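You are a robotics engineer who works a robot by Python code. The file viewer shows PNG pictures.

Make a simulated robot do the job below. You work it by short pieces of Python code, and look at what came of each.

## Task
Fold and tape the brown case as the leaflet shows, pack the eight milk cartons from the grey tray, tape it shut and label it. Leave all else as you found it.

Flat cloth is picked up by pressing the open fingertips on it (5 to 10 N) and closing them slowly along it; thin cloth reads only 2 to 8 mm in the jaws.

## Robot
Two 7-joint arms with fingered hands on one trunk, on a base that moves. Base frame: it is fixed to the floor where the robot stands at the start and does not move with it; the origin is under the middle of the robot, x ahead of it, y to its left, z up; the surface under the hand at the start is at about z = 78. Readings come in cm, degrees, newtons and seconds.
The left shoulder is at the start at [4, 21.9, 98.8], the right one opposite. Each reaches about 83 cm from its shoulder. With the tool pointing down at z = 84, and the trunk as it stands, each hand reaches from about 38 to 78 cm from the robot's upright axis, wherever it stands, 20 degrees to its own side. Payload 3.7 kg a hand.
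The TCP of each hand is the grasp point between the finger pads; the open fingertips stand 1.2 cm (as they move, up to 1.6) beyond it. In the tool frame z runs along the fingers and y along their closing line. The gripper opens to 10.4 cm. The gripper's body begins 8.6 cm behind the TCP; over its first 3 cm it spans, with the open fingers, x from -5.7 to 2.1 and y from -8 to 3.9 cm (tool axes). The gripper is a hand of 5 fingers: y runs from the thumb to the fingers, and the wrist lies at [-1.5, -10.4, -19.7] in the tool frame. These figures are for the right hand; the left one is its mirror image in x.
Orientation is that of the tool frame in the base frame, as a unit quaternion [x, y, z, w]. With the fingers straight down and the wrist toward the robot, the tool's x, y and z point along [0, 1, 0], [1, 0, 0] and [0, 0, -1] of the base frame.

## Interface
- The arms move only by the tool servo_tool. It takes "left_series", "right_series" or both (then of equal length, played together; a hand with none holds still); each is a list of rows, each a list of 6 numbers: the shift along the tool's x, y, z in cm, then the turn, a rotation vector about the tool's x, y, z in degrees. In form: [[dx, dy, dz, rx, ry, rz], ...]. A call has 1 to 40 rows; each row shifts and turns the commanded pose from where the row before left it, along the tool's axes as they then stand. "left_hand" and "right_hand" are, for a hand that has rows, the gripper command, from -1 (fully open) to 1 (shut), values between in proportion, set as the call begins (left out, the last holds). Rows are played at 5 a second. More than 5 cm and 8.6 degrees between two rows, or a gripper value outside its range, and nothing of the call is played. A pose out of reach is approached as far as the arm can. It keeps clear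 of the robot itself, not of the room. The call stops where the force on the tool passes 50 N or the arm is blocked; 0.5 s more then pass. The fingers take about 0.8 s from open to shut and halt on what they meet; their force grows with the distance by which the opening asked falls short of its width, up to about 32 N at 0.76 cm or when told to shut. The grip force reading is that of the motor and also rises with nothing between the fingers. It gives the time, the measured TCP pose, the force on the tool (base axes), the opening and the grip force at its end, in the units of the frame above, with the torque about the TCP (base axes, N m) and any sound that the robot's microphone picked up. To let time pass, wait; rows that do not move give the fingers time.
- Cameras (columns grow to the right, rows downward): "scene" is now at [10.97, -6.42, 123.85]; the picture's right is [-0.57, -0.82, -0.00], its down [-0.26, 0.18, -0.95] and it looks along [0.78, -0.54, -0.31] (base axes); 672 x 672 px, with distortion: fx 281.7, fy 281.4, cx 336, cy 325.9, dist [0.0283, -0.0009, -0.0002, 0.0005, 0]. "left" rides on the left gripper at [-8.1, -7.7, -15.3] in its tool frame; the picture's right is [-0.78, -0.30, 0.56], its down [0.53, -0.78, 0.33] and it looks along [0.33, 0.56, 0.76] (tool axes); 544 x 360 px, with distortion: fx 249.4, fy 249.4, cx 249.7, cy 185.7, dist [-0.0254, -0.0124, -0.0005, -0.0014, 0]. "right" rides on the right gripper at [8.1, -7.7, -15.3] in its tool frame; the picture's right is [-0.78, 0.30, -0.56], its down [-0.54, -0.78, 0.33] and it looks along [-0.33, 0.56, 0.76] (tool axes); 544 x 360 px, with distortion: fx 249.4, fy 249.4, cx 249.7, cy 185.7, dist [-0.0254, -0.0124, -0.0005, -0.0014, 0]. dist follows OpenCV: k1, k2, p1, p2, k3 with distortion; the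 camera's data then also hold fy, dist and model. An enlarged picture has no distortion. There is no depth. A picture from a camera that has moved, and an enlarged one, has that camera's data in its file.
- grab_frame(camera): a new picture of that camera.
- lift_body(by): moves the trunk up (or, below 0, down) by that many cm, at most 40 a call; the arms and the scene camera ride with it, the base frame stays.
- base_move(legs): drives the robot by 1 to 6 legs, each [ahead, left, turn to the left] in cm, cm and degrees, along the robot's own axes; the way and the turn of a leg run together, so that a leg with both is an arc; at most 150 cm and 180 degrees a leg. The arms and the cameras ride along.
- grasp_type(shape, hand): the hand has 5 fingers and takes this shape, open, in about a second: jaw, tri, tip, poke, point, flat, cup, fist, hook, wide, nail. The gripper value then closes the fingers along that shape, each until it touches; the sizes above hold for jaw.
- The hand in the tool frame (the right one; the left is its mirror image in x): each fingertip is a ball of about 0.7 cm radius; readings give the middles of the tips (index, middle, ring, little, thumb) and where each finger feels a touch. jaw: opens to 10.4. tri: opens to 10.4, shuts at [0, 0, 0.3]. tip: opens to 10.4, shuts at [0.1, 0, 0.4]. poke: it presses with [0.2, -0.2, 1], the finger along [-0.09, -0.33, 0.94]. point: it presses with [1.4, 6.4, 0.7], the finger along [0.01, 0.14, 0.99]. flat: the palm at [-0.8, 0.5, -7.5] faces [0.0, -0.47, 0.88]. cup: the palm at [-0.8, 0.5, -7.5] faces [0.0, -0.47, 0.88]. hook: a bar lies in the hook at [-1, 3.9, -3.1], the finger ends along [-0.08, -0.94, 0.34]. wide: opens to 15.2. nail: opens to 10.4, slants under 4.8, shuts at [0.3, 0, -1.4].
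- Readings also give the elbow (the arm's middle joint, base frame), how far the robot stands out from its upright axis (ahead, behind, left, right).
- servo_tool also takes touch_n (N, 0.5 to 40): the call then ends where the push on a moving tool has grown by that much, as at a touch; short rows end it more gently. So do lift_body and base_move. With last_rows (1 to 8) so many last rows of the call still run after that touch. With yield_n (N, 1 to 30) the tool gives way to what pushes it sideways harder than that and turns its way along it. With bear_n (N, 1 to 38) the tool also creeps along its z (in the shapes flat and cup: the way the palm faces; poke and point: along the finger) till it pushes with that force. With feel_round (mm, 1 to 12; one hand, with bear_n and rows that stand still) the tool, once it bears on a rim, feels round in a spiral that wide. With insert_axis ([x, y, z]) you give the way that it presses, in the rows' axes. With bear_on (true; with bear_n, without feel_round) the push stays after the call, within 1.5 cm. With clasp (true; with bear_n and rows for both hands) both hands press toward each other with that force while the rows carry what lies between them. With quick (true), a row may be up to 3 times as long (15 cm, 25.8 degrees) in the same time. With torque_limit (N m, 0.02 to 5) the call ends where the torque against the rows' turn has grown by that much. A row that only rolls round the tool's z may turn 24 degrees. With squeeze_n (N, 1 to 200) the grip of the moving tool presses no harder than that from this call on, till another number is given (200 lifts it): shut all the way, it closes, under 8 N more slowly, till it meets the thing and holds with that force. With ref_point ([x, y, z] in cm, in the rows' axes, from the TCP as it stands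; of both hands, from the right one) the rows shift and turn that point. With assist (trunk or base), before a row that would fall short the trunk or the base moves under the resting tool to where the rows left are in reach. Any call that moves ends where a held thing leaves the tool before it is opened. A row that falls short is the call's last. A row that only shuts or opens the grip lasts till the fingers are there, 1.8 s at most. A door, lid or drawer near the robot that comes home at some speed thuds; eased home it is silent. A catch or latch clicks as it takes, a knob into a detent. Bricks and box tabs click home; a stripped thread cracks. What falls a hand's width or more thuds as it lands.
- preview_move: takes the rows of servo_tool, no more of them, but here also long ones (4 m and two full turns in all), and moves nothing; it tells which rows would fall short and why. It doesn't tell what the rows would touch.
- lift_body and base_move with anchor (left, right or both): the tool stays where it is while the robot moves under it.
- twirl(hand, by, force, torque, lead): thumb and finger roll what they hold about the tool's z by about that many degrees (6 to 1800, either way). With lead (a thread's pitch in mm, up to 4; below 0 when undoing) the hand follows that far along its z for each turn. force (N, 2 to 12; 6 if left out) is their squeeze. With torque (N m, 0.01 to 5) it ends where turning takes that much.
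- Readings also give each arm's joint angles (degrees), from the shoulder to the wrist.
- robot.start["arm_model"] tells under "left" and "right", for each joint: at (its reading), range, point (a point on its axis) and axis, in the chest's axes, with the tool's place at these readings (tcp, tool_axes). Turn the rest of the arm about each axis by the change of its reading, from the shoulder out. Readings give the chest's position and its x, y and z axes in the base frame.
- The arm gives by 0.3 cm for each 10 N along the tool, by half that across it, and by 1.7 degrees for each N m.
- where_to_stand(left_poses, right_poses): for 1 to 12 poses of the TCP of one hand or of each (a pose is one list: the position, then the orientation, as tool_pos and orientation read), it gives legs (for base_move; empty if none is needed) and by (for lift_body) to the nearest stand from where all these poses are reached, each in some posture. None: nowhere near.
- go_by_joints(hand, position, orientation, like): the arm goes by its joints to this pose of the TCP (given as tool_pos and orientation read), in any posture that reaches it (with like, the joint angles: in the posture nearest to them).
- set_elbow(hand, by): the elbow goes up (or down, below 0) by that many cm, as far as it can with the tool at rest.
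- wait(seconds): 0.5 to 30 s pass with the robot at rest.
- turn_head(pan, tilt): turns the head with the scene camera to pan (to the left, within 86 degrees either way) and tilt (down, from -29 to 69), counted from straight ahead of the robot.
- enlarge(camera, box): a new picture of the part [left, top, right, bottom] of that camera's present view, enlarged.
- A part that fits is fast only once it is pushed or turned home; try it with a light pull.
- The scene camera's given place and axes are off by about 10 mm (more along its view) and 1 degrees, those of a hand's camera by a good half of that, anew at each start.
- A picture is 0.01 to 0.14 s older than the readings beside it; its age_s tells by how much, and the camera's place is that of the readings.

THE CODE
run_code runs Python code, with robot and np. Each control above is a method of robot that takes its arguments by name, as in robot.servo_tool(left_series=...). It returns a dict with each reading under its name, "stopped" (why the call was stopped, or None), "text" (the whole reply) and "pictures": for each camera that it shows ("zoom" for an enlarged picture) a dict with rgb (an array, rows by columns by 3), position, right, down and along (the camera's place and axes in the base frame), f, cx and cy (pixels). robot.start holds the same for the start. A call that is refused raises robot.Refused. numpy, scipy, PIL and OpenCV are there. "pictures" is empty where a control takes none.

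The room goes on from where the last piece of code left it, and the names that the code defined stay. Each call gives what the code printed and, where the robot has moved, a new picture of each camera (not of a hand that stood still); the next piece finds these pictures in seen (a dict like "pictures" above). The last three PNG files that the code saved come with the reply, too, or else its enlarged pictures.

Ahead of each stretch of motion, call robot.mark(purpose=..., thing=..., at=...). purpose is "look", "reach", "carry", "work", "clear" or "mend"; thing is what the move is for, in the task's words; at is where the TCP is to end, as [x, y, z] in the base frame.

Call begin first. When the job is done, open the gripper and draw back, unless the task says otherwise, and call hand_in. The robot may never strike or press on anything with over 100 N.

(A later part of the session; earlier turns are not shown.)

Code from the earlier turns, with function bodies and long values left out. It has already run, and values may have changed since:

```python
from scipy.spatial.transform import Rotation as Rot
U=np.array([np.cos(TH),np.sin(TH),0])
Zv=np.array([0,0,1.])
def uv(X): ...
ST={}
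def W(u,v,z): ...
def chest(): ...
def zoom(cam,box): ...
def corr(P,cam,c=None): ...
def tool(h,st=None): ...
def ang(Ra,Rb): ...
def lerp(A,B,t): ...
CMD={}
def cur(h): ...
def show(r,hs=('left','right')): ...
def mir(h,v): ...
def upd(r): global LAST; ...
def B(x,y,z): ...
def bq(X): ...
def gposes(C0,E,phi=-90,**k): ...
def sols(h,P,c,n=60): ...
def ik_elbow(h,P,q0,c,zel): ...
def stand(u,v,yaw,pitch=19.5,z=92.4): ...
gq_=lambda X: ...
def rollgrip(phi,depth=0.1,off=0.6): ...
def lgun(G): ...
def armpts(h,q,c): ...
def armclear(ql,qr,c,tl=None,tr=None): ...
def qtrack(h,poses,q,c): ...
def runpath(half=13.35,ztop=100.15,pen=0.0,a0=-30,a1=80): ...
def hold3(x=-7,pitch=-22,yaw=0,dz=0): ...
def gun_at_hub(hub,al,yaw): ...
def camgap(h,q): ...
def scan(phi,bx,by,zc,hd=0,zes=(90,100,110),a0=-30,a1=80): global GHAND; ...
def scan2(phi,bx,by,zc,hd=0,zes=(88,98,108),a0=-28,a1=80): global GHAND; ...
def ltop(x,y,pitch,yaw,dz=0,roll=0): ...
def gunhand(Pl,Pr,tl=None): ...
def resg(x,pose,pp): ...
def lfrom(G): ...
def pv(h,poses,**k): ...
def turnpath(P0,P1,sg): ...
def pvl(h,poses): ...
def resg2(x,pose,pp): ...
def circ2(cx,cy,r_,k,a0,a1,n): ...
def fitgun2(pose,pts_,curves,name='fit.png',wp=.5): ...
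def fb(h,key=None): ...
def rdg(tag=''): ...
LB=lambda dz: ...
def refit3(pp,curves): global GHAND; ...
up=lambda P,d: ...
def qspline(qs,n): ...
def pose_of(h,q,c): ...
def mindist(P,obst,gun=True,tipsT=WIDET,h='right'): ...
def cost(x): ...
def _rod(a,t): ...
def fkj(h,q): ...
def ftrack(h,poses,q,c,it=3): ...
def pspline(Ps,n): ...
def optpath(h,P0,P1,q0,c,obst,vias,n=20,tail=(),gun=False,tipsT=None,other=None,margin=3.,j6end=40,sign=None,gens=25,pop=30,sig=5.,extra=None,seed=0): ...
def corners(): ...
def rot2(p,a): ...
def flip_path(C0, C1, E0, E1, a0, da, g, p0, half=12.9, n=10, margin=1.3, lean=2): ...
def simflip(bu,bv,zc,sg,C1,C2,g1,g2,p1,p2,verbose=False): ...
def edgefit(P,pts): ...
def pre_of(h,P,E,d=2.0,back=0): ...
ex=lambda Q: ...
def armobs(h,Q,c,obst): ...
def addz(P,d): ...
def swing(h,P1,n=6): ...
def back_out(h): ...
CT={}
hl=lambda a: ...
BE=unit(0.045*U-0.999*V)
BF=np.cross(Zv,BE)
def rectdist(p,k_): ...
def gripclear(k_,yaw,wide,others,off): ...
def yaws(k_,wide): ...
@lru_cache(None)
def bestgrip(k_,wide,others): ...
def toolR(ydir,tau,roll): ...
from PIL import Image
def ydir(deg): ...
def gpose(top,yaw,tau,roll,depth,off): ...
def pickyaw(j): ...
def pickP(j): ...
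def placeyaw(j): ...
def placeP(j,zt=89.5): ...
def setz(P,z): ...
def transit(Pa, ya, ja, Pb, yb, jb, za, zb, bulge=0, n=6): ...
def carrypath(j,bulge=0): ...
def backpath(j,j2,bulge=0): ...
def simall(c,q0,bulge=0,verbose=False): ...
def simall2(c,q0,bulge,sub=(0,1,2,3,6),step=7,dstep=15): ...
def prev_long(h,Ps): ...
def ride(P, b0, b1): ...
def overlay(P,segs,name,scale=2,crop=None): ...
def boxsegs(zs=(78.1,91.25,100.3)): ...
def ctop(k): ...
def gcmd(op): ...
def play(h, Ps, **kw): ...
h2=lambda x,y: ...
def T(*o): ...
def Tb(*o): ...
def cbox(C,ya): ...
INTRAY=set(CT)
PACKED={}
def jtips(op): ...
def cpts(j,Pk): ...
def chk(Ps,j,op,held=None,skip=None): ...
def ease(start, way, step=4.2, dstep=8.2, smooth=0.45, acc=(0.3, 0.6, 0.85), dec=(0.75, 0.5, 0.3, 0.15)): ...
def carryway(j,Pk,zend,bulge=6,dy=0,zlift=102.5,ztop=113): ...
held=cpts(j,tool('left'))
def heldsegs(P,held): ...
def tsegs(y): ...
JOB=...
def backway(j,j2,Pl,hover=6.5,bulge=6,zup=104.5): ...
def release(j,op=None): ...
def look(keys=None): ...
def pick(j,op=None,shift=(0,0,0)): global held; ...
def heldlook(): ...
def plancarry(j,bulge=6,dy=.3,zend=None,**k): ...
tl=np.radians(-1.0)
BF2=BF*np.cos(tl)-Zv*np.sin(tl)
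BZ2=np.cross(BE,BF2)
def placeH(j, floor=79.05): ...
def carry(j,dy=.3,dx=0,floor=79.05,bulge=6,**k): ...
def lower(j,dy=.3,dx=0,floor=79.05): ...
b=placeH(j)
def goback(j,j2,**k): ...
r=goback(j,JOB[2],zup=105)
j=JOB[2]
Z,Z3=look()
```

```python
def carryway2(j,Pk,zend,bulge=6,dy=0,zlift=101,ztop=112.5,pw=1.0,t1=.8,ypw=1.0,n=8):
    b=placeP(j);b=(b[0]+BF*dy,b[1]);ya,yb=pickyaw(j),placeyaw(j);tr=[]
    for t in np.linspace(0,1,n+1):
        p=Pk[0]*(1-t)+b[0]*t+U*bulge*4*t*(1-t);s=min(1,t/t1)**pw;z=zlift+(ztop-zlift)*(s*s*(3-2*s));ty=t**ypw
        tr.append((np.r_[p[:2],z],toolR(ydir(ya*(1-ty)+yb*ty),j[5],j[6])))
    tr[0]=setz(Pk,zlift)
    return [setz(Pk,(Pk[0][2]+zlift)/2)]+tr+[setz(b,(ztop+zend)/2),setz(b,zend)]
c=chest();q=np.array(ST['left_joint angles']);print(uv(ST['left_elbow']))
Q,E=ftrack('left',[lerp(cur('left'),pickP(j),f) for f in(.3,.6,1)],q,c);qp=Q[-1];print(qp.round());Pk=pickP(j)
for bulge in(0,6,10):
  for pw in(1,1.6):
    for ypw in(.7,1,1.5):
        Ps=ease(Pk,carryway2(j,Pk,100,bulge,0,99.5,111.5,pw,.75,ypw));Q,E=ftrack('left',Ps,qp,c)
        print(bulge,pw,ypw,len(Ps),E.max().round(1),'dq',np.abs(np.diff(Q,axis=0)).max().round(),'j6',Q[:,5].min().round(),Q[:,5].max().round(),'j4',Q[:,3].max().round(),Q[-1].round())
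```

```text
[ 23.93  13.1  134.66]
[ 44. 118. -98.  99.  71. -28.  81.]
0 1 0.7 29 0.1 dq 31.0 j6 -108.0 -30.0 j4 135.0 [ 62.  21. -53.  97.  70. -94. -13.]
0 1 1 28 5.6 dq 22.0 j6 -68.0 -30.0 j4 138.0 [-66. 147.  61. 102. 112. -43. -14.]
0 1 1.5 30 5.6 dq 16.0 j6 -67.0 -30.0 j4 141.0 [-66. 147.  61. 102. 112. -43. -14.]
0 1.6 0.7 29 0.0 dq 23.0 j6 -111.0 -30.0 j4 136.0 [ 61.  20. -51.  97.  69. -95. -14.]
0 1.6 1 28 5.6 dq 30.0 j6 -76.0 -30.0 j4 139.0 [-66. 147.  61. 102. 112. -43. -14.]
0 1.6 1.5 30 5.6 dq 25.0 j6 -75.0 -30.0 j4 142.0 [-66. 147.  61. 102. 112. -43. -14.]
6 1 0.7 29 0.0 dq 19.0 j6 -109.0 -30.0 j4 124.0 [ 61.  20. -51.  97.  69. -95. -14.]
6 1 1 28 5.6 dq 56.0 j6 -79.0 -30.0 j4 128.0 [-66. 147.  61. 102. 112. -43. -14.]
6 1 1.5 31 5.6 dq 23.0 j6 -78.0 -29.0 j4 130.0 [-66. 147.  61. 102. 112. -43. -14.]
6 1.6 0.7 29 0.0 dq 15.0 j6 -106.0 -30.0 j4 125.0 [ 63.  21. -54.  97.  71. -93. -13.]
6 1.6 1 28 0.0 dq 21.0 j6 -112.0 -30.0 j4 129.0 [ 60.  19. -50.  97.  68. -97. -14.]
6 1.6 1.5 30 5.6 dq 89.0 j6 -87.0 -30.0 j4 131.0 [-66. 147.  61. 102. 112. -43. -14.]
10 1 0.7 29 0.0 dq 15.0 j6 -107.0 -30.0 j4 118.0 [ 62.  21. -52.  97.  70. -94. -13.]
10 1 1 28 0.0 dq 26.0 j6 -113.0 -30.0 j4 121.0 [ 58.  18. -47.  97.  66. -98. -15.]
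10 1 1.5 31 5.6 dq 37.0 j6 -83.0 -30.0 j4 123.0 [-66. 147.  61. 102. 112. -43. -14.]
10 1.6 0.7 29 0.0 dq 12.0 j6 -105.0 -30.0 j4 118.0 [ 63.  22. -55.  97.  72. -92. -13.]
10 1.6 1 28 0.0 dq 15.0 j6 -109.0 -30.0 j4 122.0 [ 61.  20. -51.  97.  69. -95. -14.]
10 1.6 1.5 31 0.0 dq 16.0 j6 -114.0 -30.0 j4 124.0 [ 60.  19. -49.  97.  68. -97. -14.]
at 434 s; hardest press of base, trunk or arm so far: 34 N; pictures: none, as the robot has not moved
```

```python
def carry(j,dy=.3,floor=79.05,bulge=9,pw=1.6,ypw=.7,t1=.72,go=True,zlift=None):
    b=placeH(j,floor);P0=cur('left');low=P0[0][2]-78.5
    Ps=ease(P0,carryway2(j,P0,b[0][2]+12,bulge,dy,zlift or 92+low,103.0+low,pw,t1,ypw),dec=(.7,.35,.1))
    chk(Ps,j,6.2 if j[2] else 4,held,j[0]);Q,E=ftrack('left',Ps,ST['left_joint angles'],chest())
    pr=prev_long('left',Ps)['text'].split('\n')[0];print(len(Ps),'rows; mine',E.max().round(2),'dq',np.abs(np.diff(Q,axis=0)).max().round(),'j6',Q[:,5].min().round(),Q[:,5].max().round(),Q[-1].round(),'|',pr)
    if 'every row' not in pr or E.max()>.3 or not go: print('NOT MOVED');return
    robot.mark(purpose='carry',thing='milk carton into the case',at=[float(x) for x in b[0]])
    r=play('left',Ps);CMD.pop('left',None);print('hover',r['stopped'],bq(tool('left')[0]).round(2),'F',r['left_wrist_force'],'gap',r['left_finger_gap'],r['left_joint angles'],r.get('left_touch'));return r
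r=pick(j);Z=heldlook()
b=placeH(j);print(bq(b[0]));chk([addz(b,z) for z in(9,6,3,0)],j,6.9,held,j[0]);carry(j,dy=0,go=False)
```

```text
hand {'G': 0.96, 'H': 0.35} carton {}
down: off [ 0.11 -0.04  0.08] F [1.  0.7 0.8] gap 7.41 None
stopped: None t 437.1
left uv [48.13 27.74 87.54] F [ 0.28 -1.08  0.4 ] T [ 0.07 -0.03  0.  ] gap 6.07 grip 12.4 q [43.8, 117.6, -98.1, 98.3, 71.4, -28.3, 80.8]
  | left_mean force: [0.13, 0.2, -0.21]
  | left_touch: [[-0.57, 3.43, 0.52], [1.06, 3.37, 0.48], [2.76, 3.2, 0.24], -, [-0.09, -3.2, -0.01]]
  | right_mean force: [0.1, 0.23, -0.05]
  | left joints allow a turn about the tool's z of: [10.0, -140.0]
  | hardest press of base, trunk or arm so far: 34 N
[[-0.64, 3.93, 0.38], [1.09, 3.86, 0.33], [2.82, 3.77, -0.01], [4.25, 3.53, -1.27], [-0.09, -3.6, 0.35]]
[-7.49 -5.34 88.14]
 hand {'near': 0.65, 'L': 0.2} carton {'near': 1.93, 'L': 2.18}
 hand {'near': 2.45, 'L': 0.89, 'G': 1.22} carton {'near': 2.29, 'L': 2.18, 'F': 2.95, 'G': 1.44}
29 rows; mine 0.0 dq 13.0 j6 -107.0 -29.0 [ 62.  21. -53.  98.  71. -94. -13.] | every row is in reach
NOT MOVED
at 437 s; hardest press of base, trunk or arm so far: 34 N; pictures: scene, left, a.png
```

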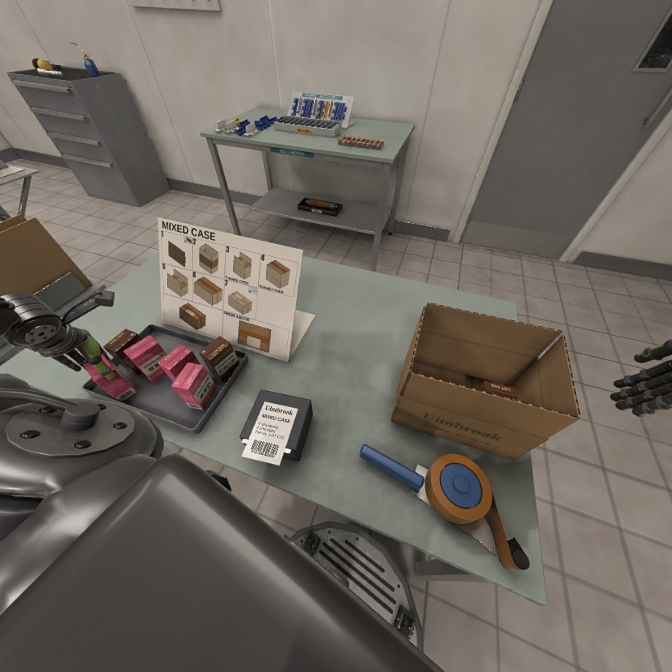

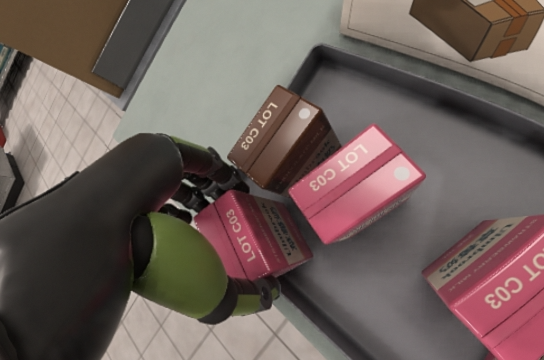

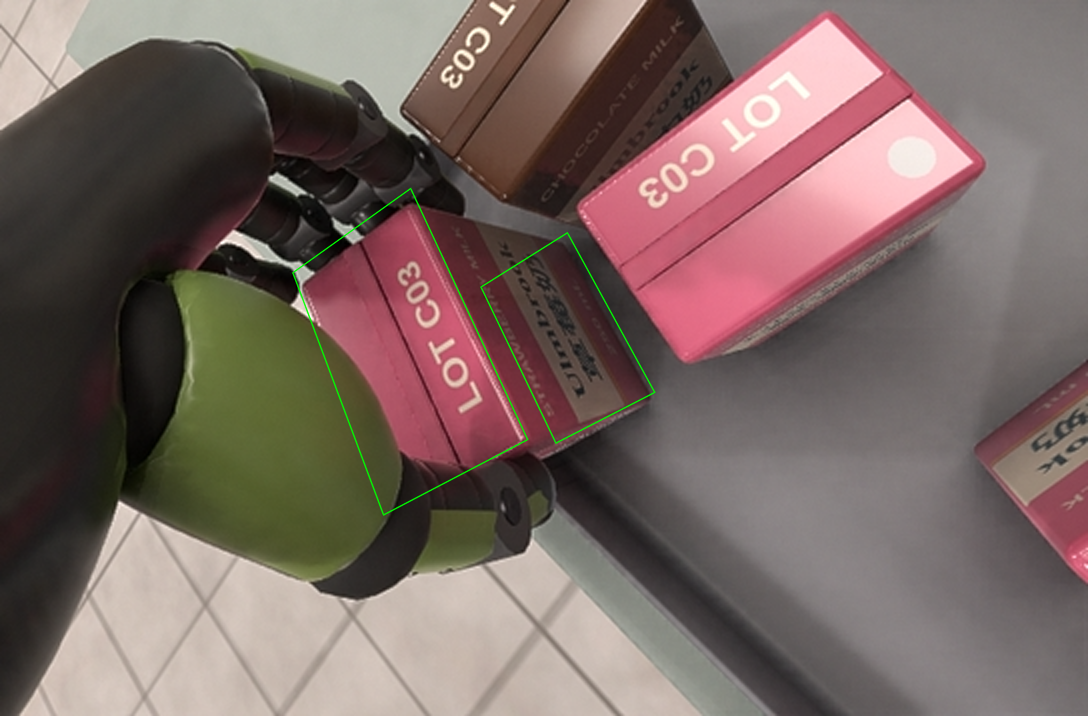

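```python
JOB[2]=('H',67,1,-7.35,-4.75,13,0,1.5,.5);j=JOB[2]
r=carry(j,dy=0);Z=heldlook()
Z3=corr(zoom('right',[130,120,330,360]),'right');overlay(Z3,heldsegs(tool('left'),held),'b.png',2)
```

```text
hand {'near': 2.4, 'L': 1.03, 'G': 1.22} carton {'near': 2.24, 'L': 2.33, 'F': 2.95, 'G': 1.44}
29 rows; mine 0.0 dq 14.0 j6 -107.0 -29.0 [ 62.  21. -53.  97.  71. -94. -13.] | every row is in reach
hover None [ -7.1   -4.88 100.02] F [-0.6, -0.4, -1.4] gap 5.84 [65.7, 23.3, -57.5, 97.3, 73.8, -90.1, -11.9] [[-0.6, 3.4, 0.49], [1.02, 3.37, 0.43], [2.8, 3.11, 0.14], None, [-0.03, -3.04, 0.18]]
at 444 s; hardest press of base, trunk or arm so far: 34 N; pictures: scene, left, a.png, b.png
```

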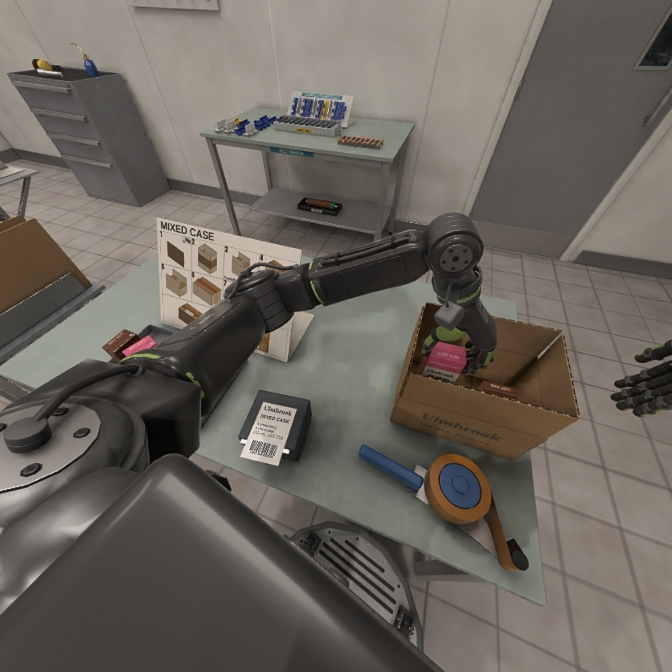

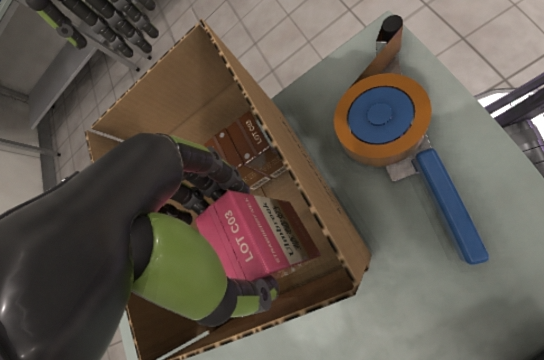

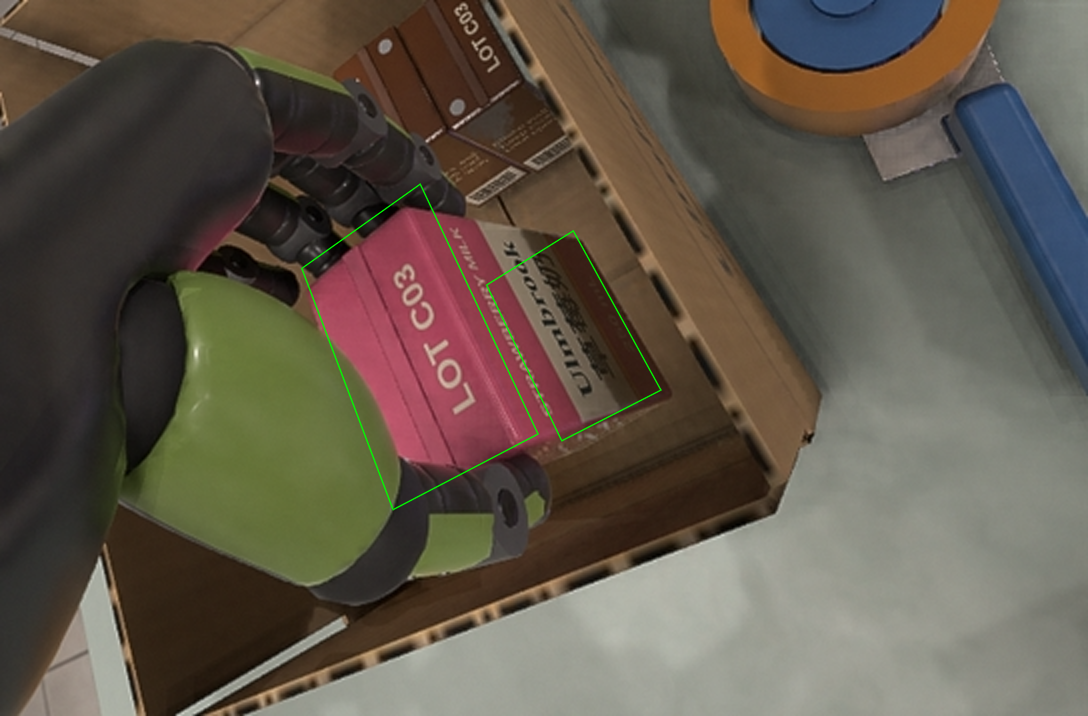

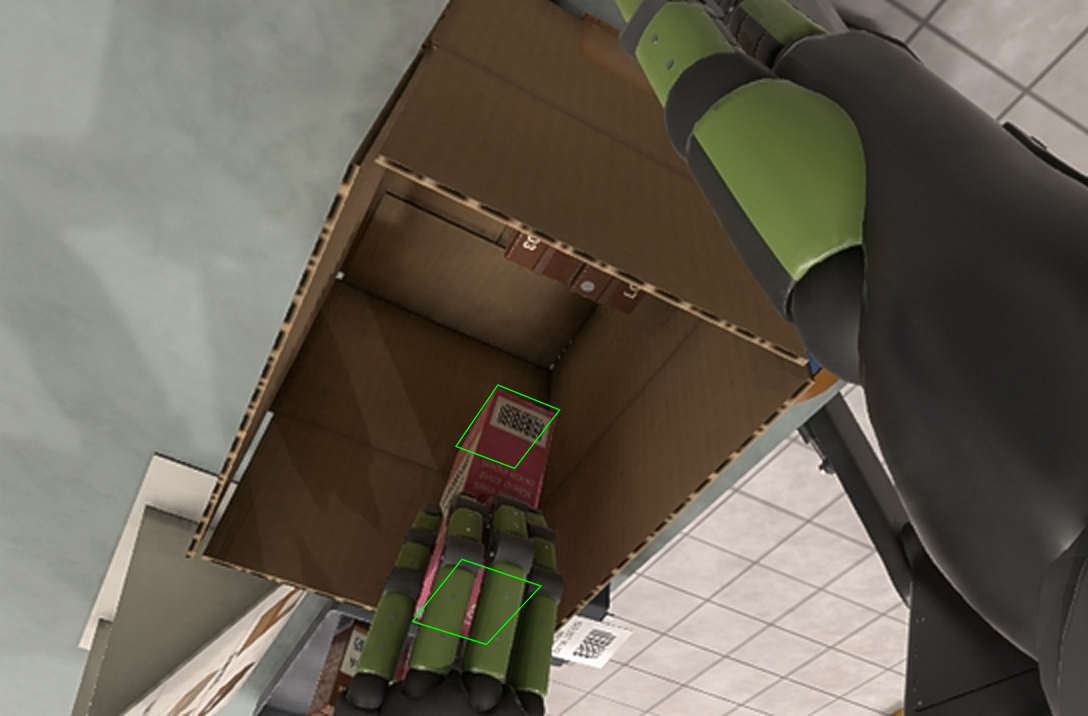

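```python
def resync(h='left'):
    g=robot.grab_frame(camera=h);P=g['pictures'][h]
    if h+'_tool_pos' in g: upd(g)
    else:
        d=np.array(P['position'])-(tool(h)[0]+tool(h)[1]@mir(h,[8.1,-7.7,-15.3]));return g,d
    CMD.pop(h,None);return g,None
old=tool('left');g,d=resync();print(list(g.keys()),d,bq(tool('left')[0]),bq(old[0]))
```

```text
['stopped', 'text', 'taken', 'pictures'] [ 0.24  0.09 -0.05] [ -7.1   -4.88 100.02] [ -7.1   -4.88 100.02]
at 444 s; hardest press of base, trunk or arm so far: 34 N; pictures: none, as the robot has not moved
```

```python
Pr=robot.grab_frame(camera='right')['pictures']['right'];pr_,Rr=tool('right')
Mr=Rr.T@np.array([Pr['right'],Pr['down'],Pr['along']]).T;mr=Rr.T@(np.array(Pr['position'])-pr_);print(mr.round(2),Mr.T.round(3))
Sx=np.diag([-1,1,1.]);MOUNT={'right':(mr,Mr),'left':(Sx@mr,Sx@Mr@Sx)}
def resync(h='left'):
    P=robot.grab_frame(camera=h)['pictures'][h];m,M=MOUNT[h]
    R=Rot.from_matrix(np.array([P['right'],P['down'],P['along']]).T@M.T);p=np.array(P['position'])-R.as_matrix()@m
    d=(uv(p-tool(h)[0]).round(2),round(ang(R.as_matrix(),tool(h)[1]),2));ST[h+'_tool_pos']=list(p);ST[h+'_orientation']=list(R.as_quat());CMD.pop(h,None);return d
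print(resync(),bq(tool('left')[0]))
r=lower(j,dy=0)
Z3=corr(zoom('scene',[380,260,600,480]),'scene');Image.fromarray(Z3['rgb']).save('b.png')
```

```text
[  8.06  -7.64 -15.21] [[-0.78  0.29 -0.56]
 [-0.53 -0.78  0.33]
 [-0.34  0.56  0.76]]
(array([0.1 , 0.19, 0.03]), np.float64(0.15)) [ -7.29  -4.77 100.05]
low None [-7.29 -5.43 88.53] F [ 0.5  0.4 -3.5]
touch stopped in row 3 (le [-7.18 -5.57 88.28] want [-7.34 -5.39 88.14] F [ 0.4 -0.  -1.7]
at 447 s; hardest press of base, trunk or arm so far: 34 N; pictures: scene, left, b.png
```

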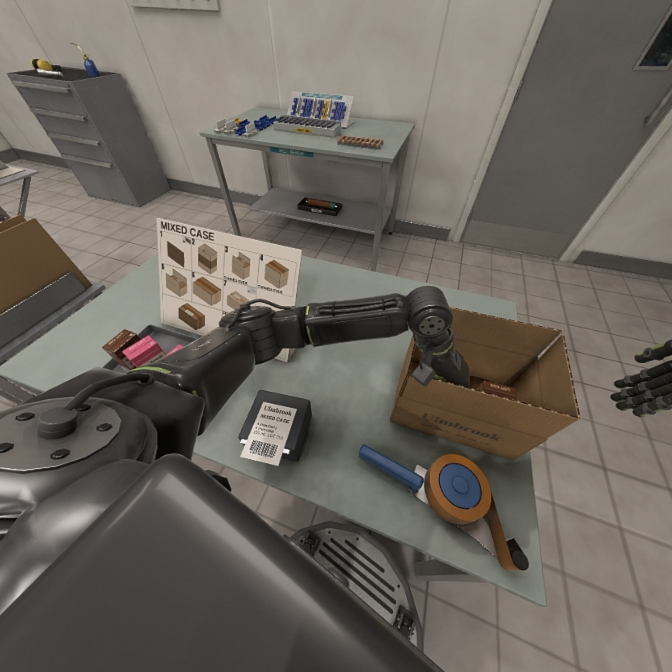

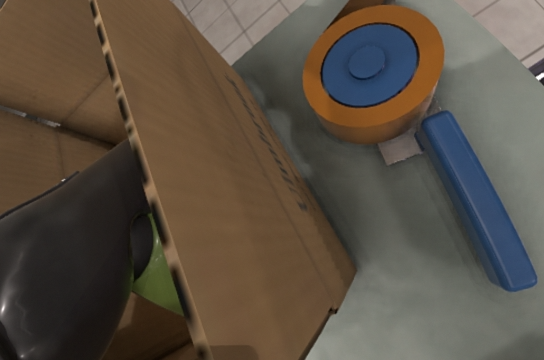

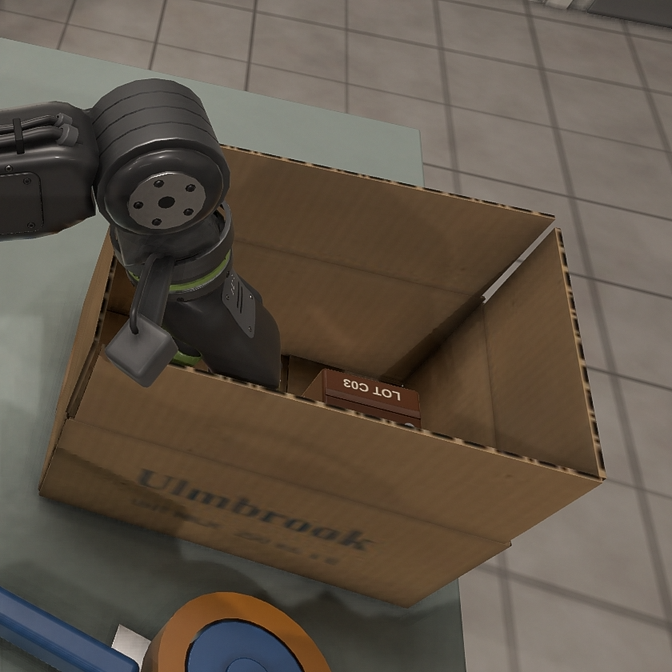

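```python
release(j);print(resync())
def backway(j,j2,Pl,hover=6.5,bulge=6,zup=105,ypw=1,t0=.3,n=8,extra=0,tilt=0):
    b=pickP(j2);ya,yb=placeyaw(j),pickyaw(j2);tr=[];z1=b[0][2]+hover
    for t in np.linspace(0,1,n+1):
        p=Pl[0]*(1-t)+b[0]*t+U*bulge*4*t*(1-t);s=max(0,(t-t0)/(1-t0));z=zup+(z1-zup)*s;ty=1-(1-t)**ypw;w=4*t*(1-t)
        tr.append((np.r_[p[:2],z],toolR(ydir(ya*(1-ty)+yb*ty+extra*w),j[5]*(1-t)+j2[5]*t+tilt*w,j[6]*(1-t)+j2[6]*t)))
    tr[0]=setz(Pl,zup)
    return [setz(Pl,(Pl[0][2]+zup)/2)]+tr
def simcycle(j,j2,P0,q,bk,ck):
    c=chest();Ps=ease(P0,backway(j,j2,P0,**bk));Q,E=ftrack('left',Ps+[addz(pickP(j2),3),pickP(j2)],q,c);Pk=pickP(j2)
    Ps2=ease(Pk,carryway2(j2,Pk,100,dy=0,zlift=101,ztop=112,**ck))+[placeP(j2)];Q2,E2=ftrack('left',Ps2,Q[-1],c)
    f=lambda Q,E:'E%.1f dq%.0f j6 %.0f..%.0f %s'%(E.max(),np.abs(np.diff(Q[:-1],axis=0)).max(),Q[:,5].min(),Q[:,5].max(),Q[-1].round().astype(int))
    return f(Q,E)+' | '+f(Q2,E2),Q2[-1]
P0=cur('left');q=ST['left_joint angles']
for bk in(dict(),dict(bulge=0),dict(bulge=10),dict(ypw=2),dict(ypw=.6),dict(extra=30),dict(tilt=-20),dict(tilt=15)):
    for ck in(dict(bulge=9,pw=1.6,ypw=.7,t1=.72),dict(bulge=11,pw=2,ypw=.5,t1=.72)):
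        print(bk,simcycle(j,JOB[3],P0,q,bk,ck)[0])
```

```text
released; F [ 1.1  1.  -0.5] gap 6.93 [None, None, None, None, [-0.13, -3.53, -0.04]] [-7.17 -4.93 89.69]
(array([-0.06,  0.25,  0.06]), np.float64(0.19))
{} E0.0 dq14 j6 -95..-25 [  81  118 -118   80  148  -25  -71] | E0.0 dq10 j6 -84..-26 [ 60   4 -59  57  71 -59 -40]
{} E0.0 dq14 j6 -95..-25 [  81  118 -118   80  148  -25  -71] | E0.0 dq8 j6 -76..-26 [ 65   6 -70  57  81 -53 -39]
{'bulge': 0} E0.0 dq18 j6 -95..-26 [  84  118 -118   80  143  -26  -68] | E0.0 dq8 j6 -80..-27 [ 62   5 -63  57  75 -56 -40]
{'bulge': 0} E0.0 dq18 j6 -95..-26 [  84  118 -118   80  143  -26  -68] | E0.0 dq8 j6 -73..-27 [ 66   7 -74  57  84 -51 -38]
{'bulge': 10} E0.0 dq13 j6 -95..-25 [  79  117 -117   80  152  -25  -74] | E0.0 dq13 j6 -86..-25 [ 58   3 -56  57  68 -60 -41]
{'bulge': 10} E0.0 dq13 j6 -95..-25 [  79  117 -117   80  152  -25  -74] | E0.0 dq8 j6 -78..-25 [ 63   6 -68  57  78 -54 -39]
{'ypw': 2} E0.0 dq14 j6 -95..-18 [  90  120 -119   80  135  -28  -62] | E0.0 dq8 j6 -73..-29 [ 65   6 -72  57  82 -52 -38]
{'ypw': 2} E0.0 dq14 j6 -95..-18 [  90  120 -119   80  135  -28  -62] | E0.0 dq8 j6 -68..-29 [ 70   7 -81  57  90 -47 -38]
{'ypw': 0.6} E0.0 dq13 j6 -95..-23 [  72  116 -115   80  164  -23  -82] | E25.1 dq16 j6 -45..-5 [-66 147  46  91 124  -5 -30]
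{'ypw': 0.6} E0.0 dq13 j6 -95..-23 [  72  116 -115   80  164  -23  -82] | E0.0 dq11 j6 -85..-24 [ 59   3 -58  57  70 -59 -41]
{'extra': 30} E0.0 dq20 j6 -95..-12 [  91  120 -119   80  133  -29  -62] | E0.0 dq8 j6 -72..-30 [ 66   7 -73  57  83 -51 -38]
{'extra': 30} E0.0 dq20 j6 -95..-12 [  91  120 -119   80  133  -29  -62] | E0.0 dq8 j6 -68..-30 [ 70   7 -82  57  91 -47 -38]
{'tilt': -20} E0.0 dq23 j6 -94..-19 [  72  116 -115   80  163  -23  -82] | E25.1 dq16 j6 -45..-5 [-66 147  46  91 124  -5 -30]
{'tilt': -20} E0.0 dq23 j6 -94..-19 [  72  116 -115   80  163  -23  -82] | E0.0 dq11 j6 -85..-24 [ 59   4 -58  57  70 -59 -41]
{'tilt': 15} E0.0 dq11 j6 -100..-26 [  84  118 -118   80  143  -26  -68] | E0.0 dq8 j6 -79..-27 [ 62   5 -64  57  75 -56 -39]
{'tilt': 15} E0.0 dq11 j6 -100..-26 [  84  118 -118   80  143  -26  -68] | E0.0 dq8 j6 -73..-27 [ 67   7 -74  57  84 -51 -38]
at 448 s; hardest press of base, trunk or arm so far: 34 N; pictures: scene, left
```

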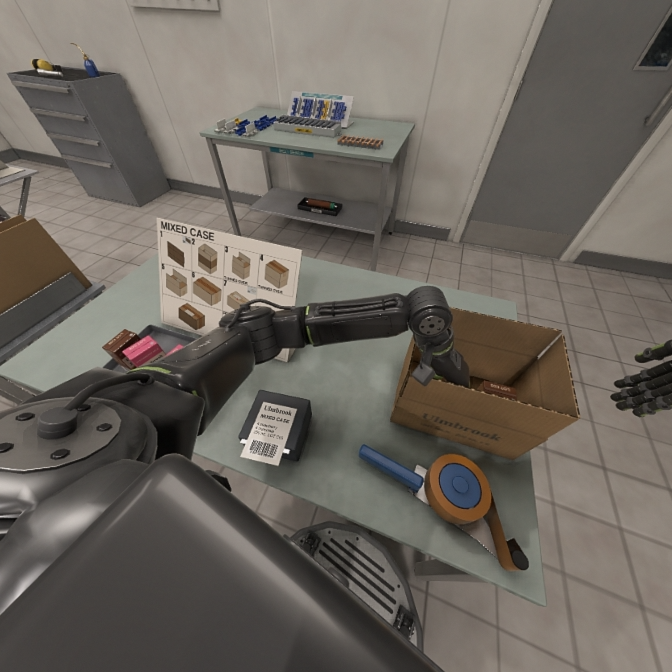

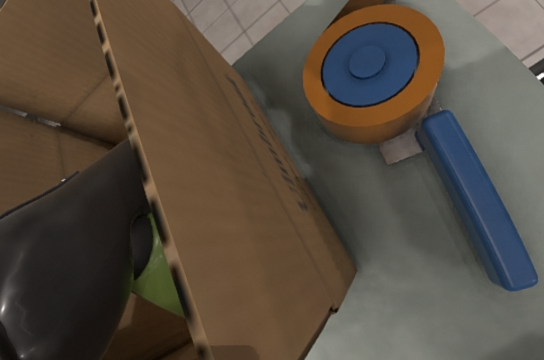

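```python
def goback(j,j2,off=(0,0),**k):
    P0=cur('left');P1=(P0[0]+BE*off[0]+BF*off[1],P0[1]);Ps=ease(P1,backway(j,j2,P1,**k));print(len(Ps),'rows');chk(Ps[3:],j2,6.9 if j[2] else 4.7)
    if np.any(off): Ps=[addz(P1,.15)]+Ps
    Q,E=ftrack('left',Ps,ST['left_joint angles'],chest());pr=prev_long('left',Ps)['text'].split('\n')[0];print('mine',E.max().round(2),Q[-1].round(),'|',pr)
    if 'every row' not in pr: print('NOT MOVED');return
    robot.mark(purpose='reach',thing='milk carton in the grey tray',at=[float(x) for x in pickP(j2)[0]])
    r=play('left',Ps);show(r,['left']);print(uv(tool('left')[0]-Ps[-1][0]));CMD.pop('left',None);return r
r=goback(j,JOB[3],off=(-.2,0),bulge=3);j=JOB[3];Z,Z3=look()
```

```text
25 rows
 hand {'near': 2.07, 'L': 0.3} carton {}
mine 0.0 [  70.  122. -102.   85.  142.  -30.  -62.] | every row is in reach
stopped: None t 454.2
left uv [55.39 29.02 94.31] F [0.36 0.17 0.7 ] T [-0.02  0.02 -0.04] gap 6.87 grip 0.1 q [73.5, 121.3, -103.9, 84.3, 138.6, -30.9, -59.1]
  | left joints allow a turn about the tool's z of: [120.0, -90.0]
  | hardest press of base, trunk or arm so far: 34 N
[ 0.4  -0.07 -0.24]
at 454 s; hardest press of base, trunk or arm so far: 34 N; pictures: scene, left, a.png, b.png
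```

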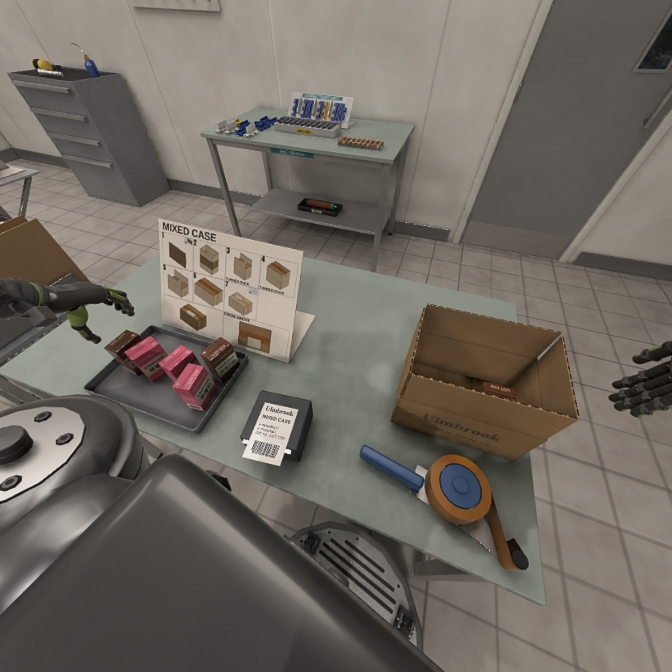

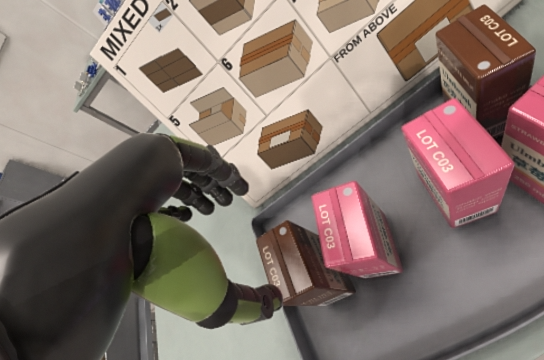

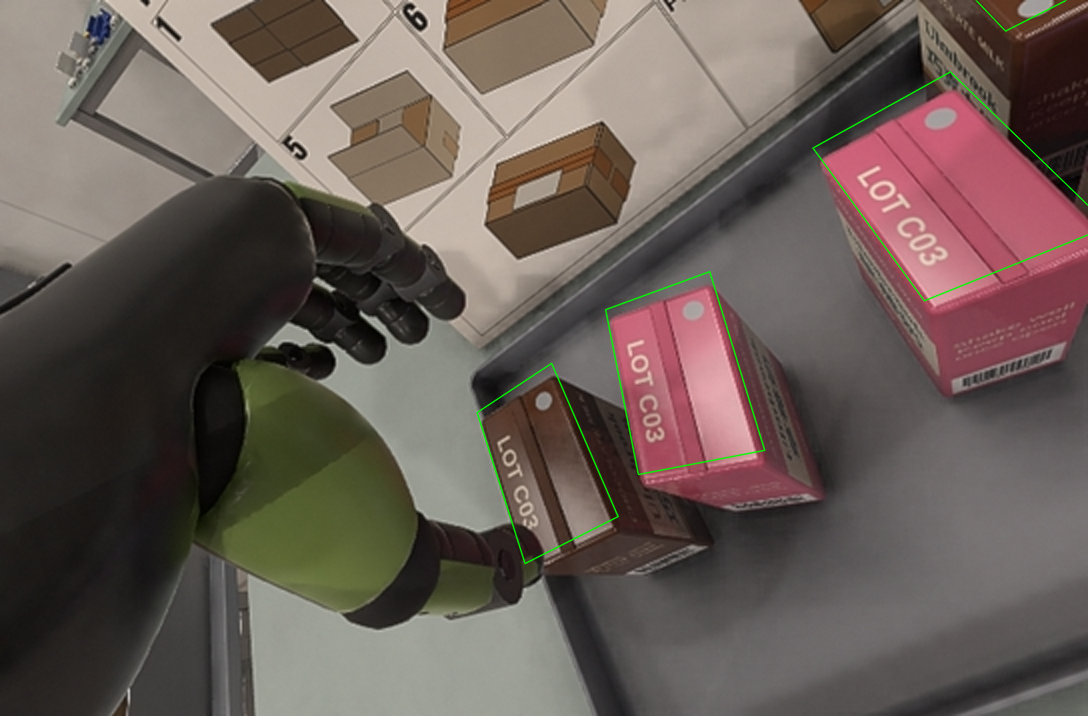

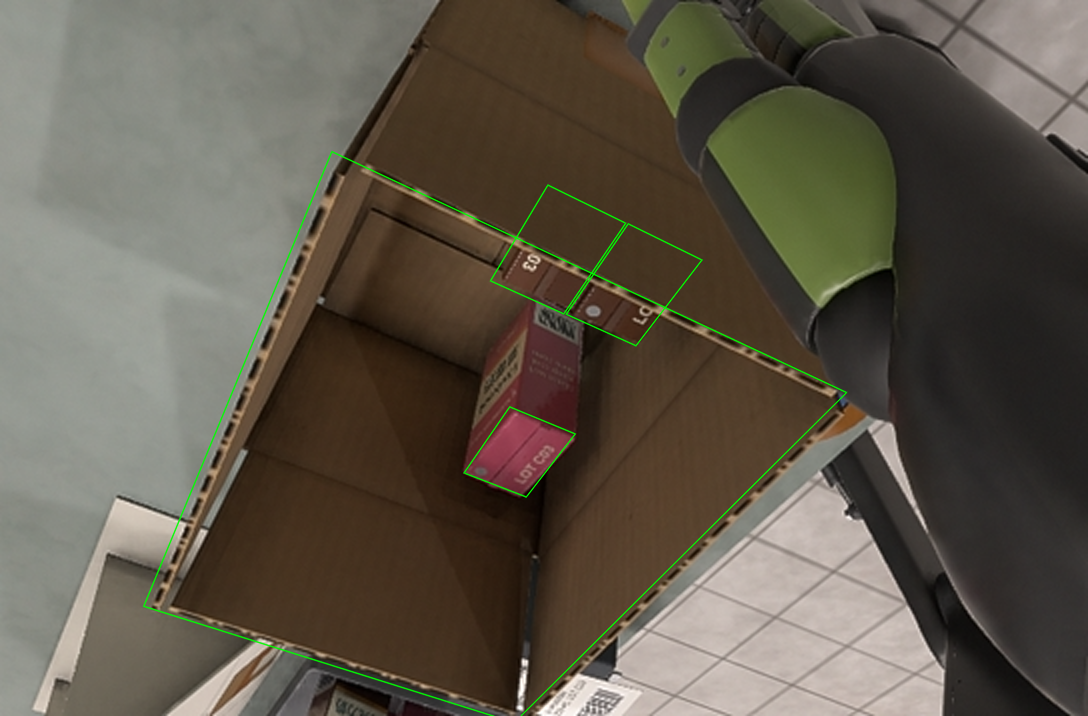

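```python
print(resync())
Z=corr(zoom('left',[230,150,430,330]),'left');overlay(Z,[ctop(k) for k in INTRAY],'a.png',2)
```

```text
(array([-0.13,  0.01,  0.14]), np.float64(0.34))
at 454 s; hardest press of base, trunk or arm so far: 34 N; pictures: a.png
```

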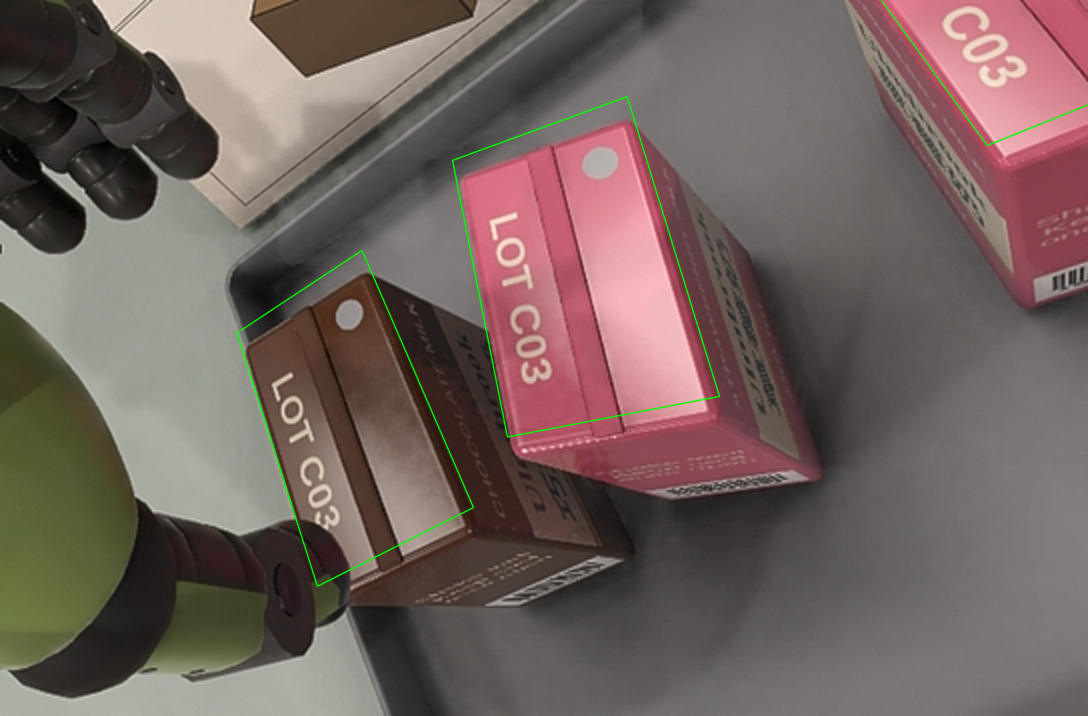

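```python
for k in INTRAY: CT[k]=(CT[k][0]+W(-.25,0,0),CT[k][1])
JOB[3]=('G',-2,1,6.5,3.95,-4,4,.9,.8);j=JOB[3]
r=pick(j);Z=heldlook()
b=placeH(j,79.2);print(bq(b[0]));chk([addz(b,z) for z in(9,6,3,0)],j,6.9,held,j[0]);carry(j,dy=.2,floor=79.2,go=False,bulge=8)
```

```text
hand {'F': 2.55, 'G': 0.52} carton {}
down: off [ 0.05 -0.01 -0.15] F [0.  0.1 0.1] gap 7.37 None
stopped: None t 457.4
left uv [54.78 29.08 87.9 ] F [0.09 0.04 0.2 ] T [ 0.    0.   -0.03] gap 5.67 grip 12.1 q [86.3, 118.7, -119.8, 80.3, 140.8, -26.2, -67.0]
  | left_mean force: [0.13, -0.04, 0.05]
  | left_touch: [[-0.58, 3.01, 0.35], [1.11, 2.94, 0.39], [2.8, 3.06, 0.06], -, [0.04, -3.37, 0.35]]
  | right_mean force: [-0.21, 0.0, -0.35]
  | left joints allow a turn about the tool's z of: [70.0, -40.0]
  | hardest press of base, trunk or arm so far: 34 N
[[-0.66, 3.52, 0.48], [1.09, 3.56, 0.41], [2.81, 3.6, -0.07], [4.3, 3.17, -1.18], [0.05, -3.79, 0.24]]
[ 6.52  3.17 88.65]
 hand {'near': 1.88, 'far': -0.17, 'R': 1.46, 'pA': 1.0} carton {'far': 2.69, 'pA': 0.45}
 hand {'far': 1.46, 'R': 1.84, 'F': 2.2} carton {'far': 2.49, 'L': 2.56, 'F': 1.53, 'pA': 1.68}
30 rows; mine 0.0 dq 9.0 j6 -80.0 -27.0 [ 72.   7. -62.  64.  77. -66. -30.] | every row is in reach
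NOT MOVED
at 457 s; hardest press of base, trunk or arm so far: 34 N; pictures: scene, left, a.png
```

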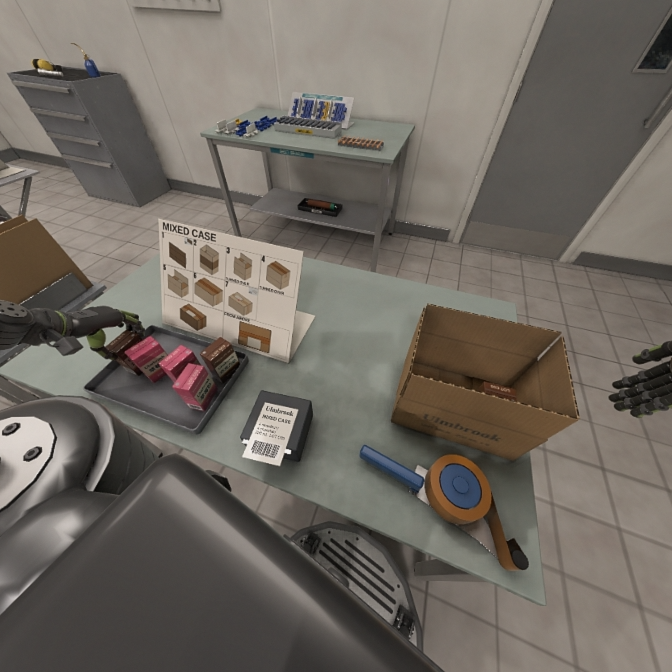

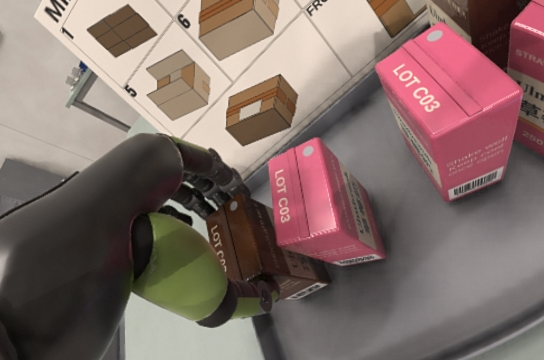

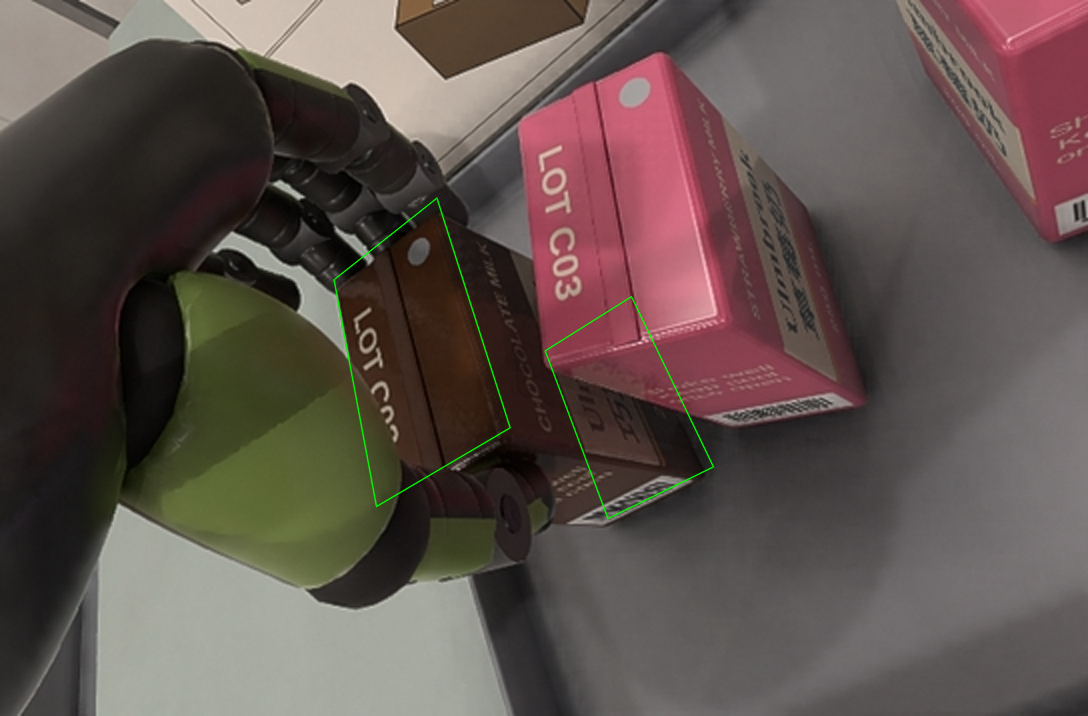

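```python
JOB[3]=('G',-2,1,6.6,3.9,-4,4,.9,.8);j=JOB[3]
r=carry(j,dy=.1,floor=79.2,bulge=8)
```

```text
hand {'far': 1.54, 'R': 1.74, 'F': 2.2} carton {'far': 2.51, 'L': 2.56, 'F': 1.53, 'pA': 1.62}
30 rows; mine 0.0 dq 9.0 j6 -80.0 -27.0 [ 72.   7. -62.  65.  77. -66. -29.] | every row is in reach
hover stopped in row 18 (left hand): the held thing left the tool; the commanded pose is now the measured one [-31.65   2.75 108.96] F [0.3, -0.3, 0.6] gap 2.76 [66.2, 71.5, -49.5, 108.3, 94.1, -68.2, -14.3] None
at 462 s; hardest press of base, trunk or arm so far: 34 N; pictures: scene, left
```

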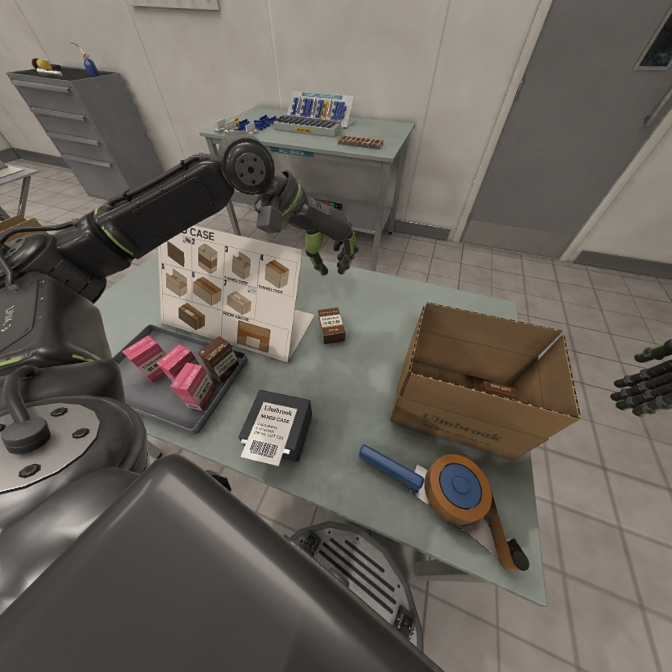

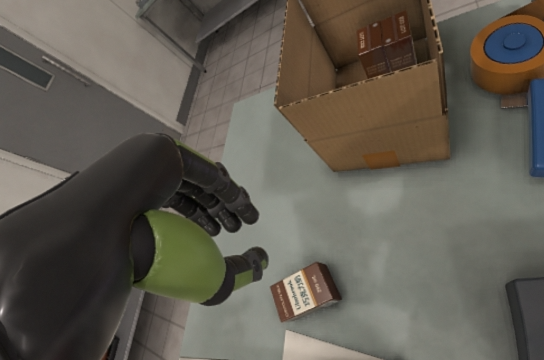

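```python
def psegs(): return [[C+ydir(ya)*a*2+ydir(ya+90)*b_*3.1 for a,b_ in((-1,-1),(1,-1),(1,1),(-1,1),(-1,-1))] for C,ya in PACKED.values()]
def hoverlook():
    print(resync(),bq(tool('left')[0]))
    Z=corr(zoom('left',[130,100,430,360]),'left');overlay(Z,heldsegs(tool('left'),held)+psegs(),'a.png',2)
    Z3=corr(zoom('right',[110,110,330,360]),'right');overlay(Z3,heldsegs(tool('left'),held)+psegs(),'b.png',2);return Z,Z3
Z,Z3=hoverlook()
```

```text
(array([ 0.07, -0.03,  0.16]), np.float64(0.24)) [-31.62   2.82 109.12]
at 462 s; hardest press of base, trunk or arm so far: 34 N; pictures: a.png, b.png
```

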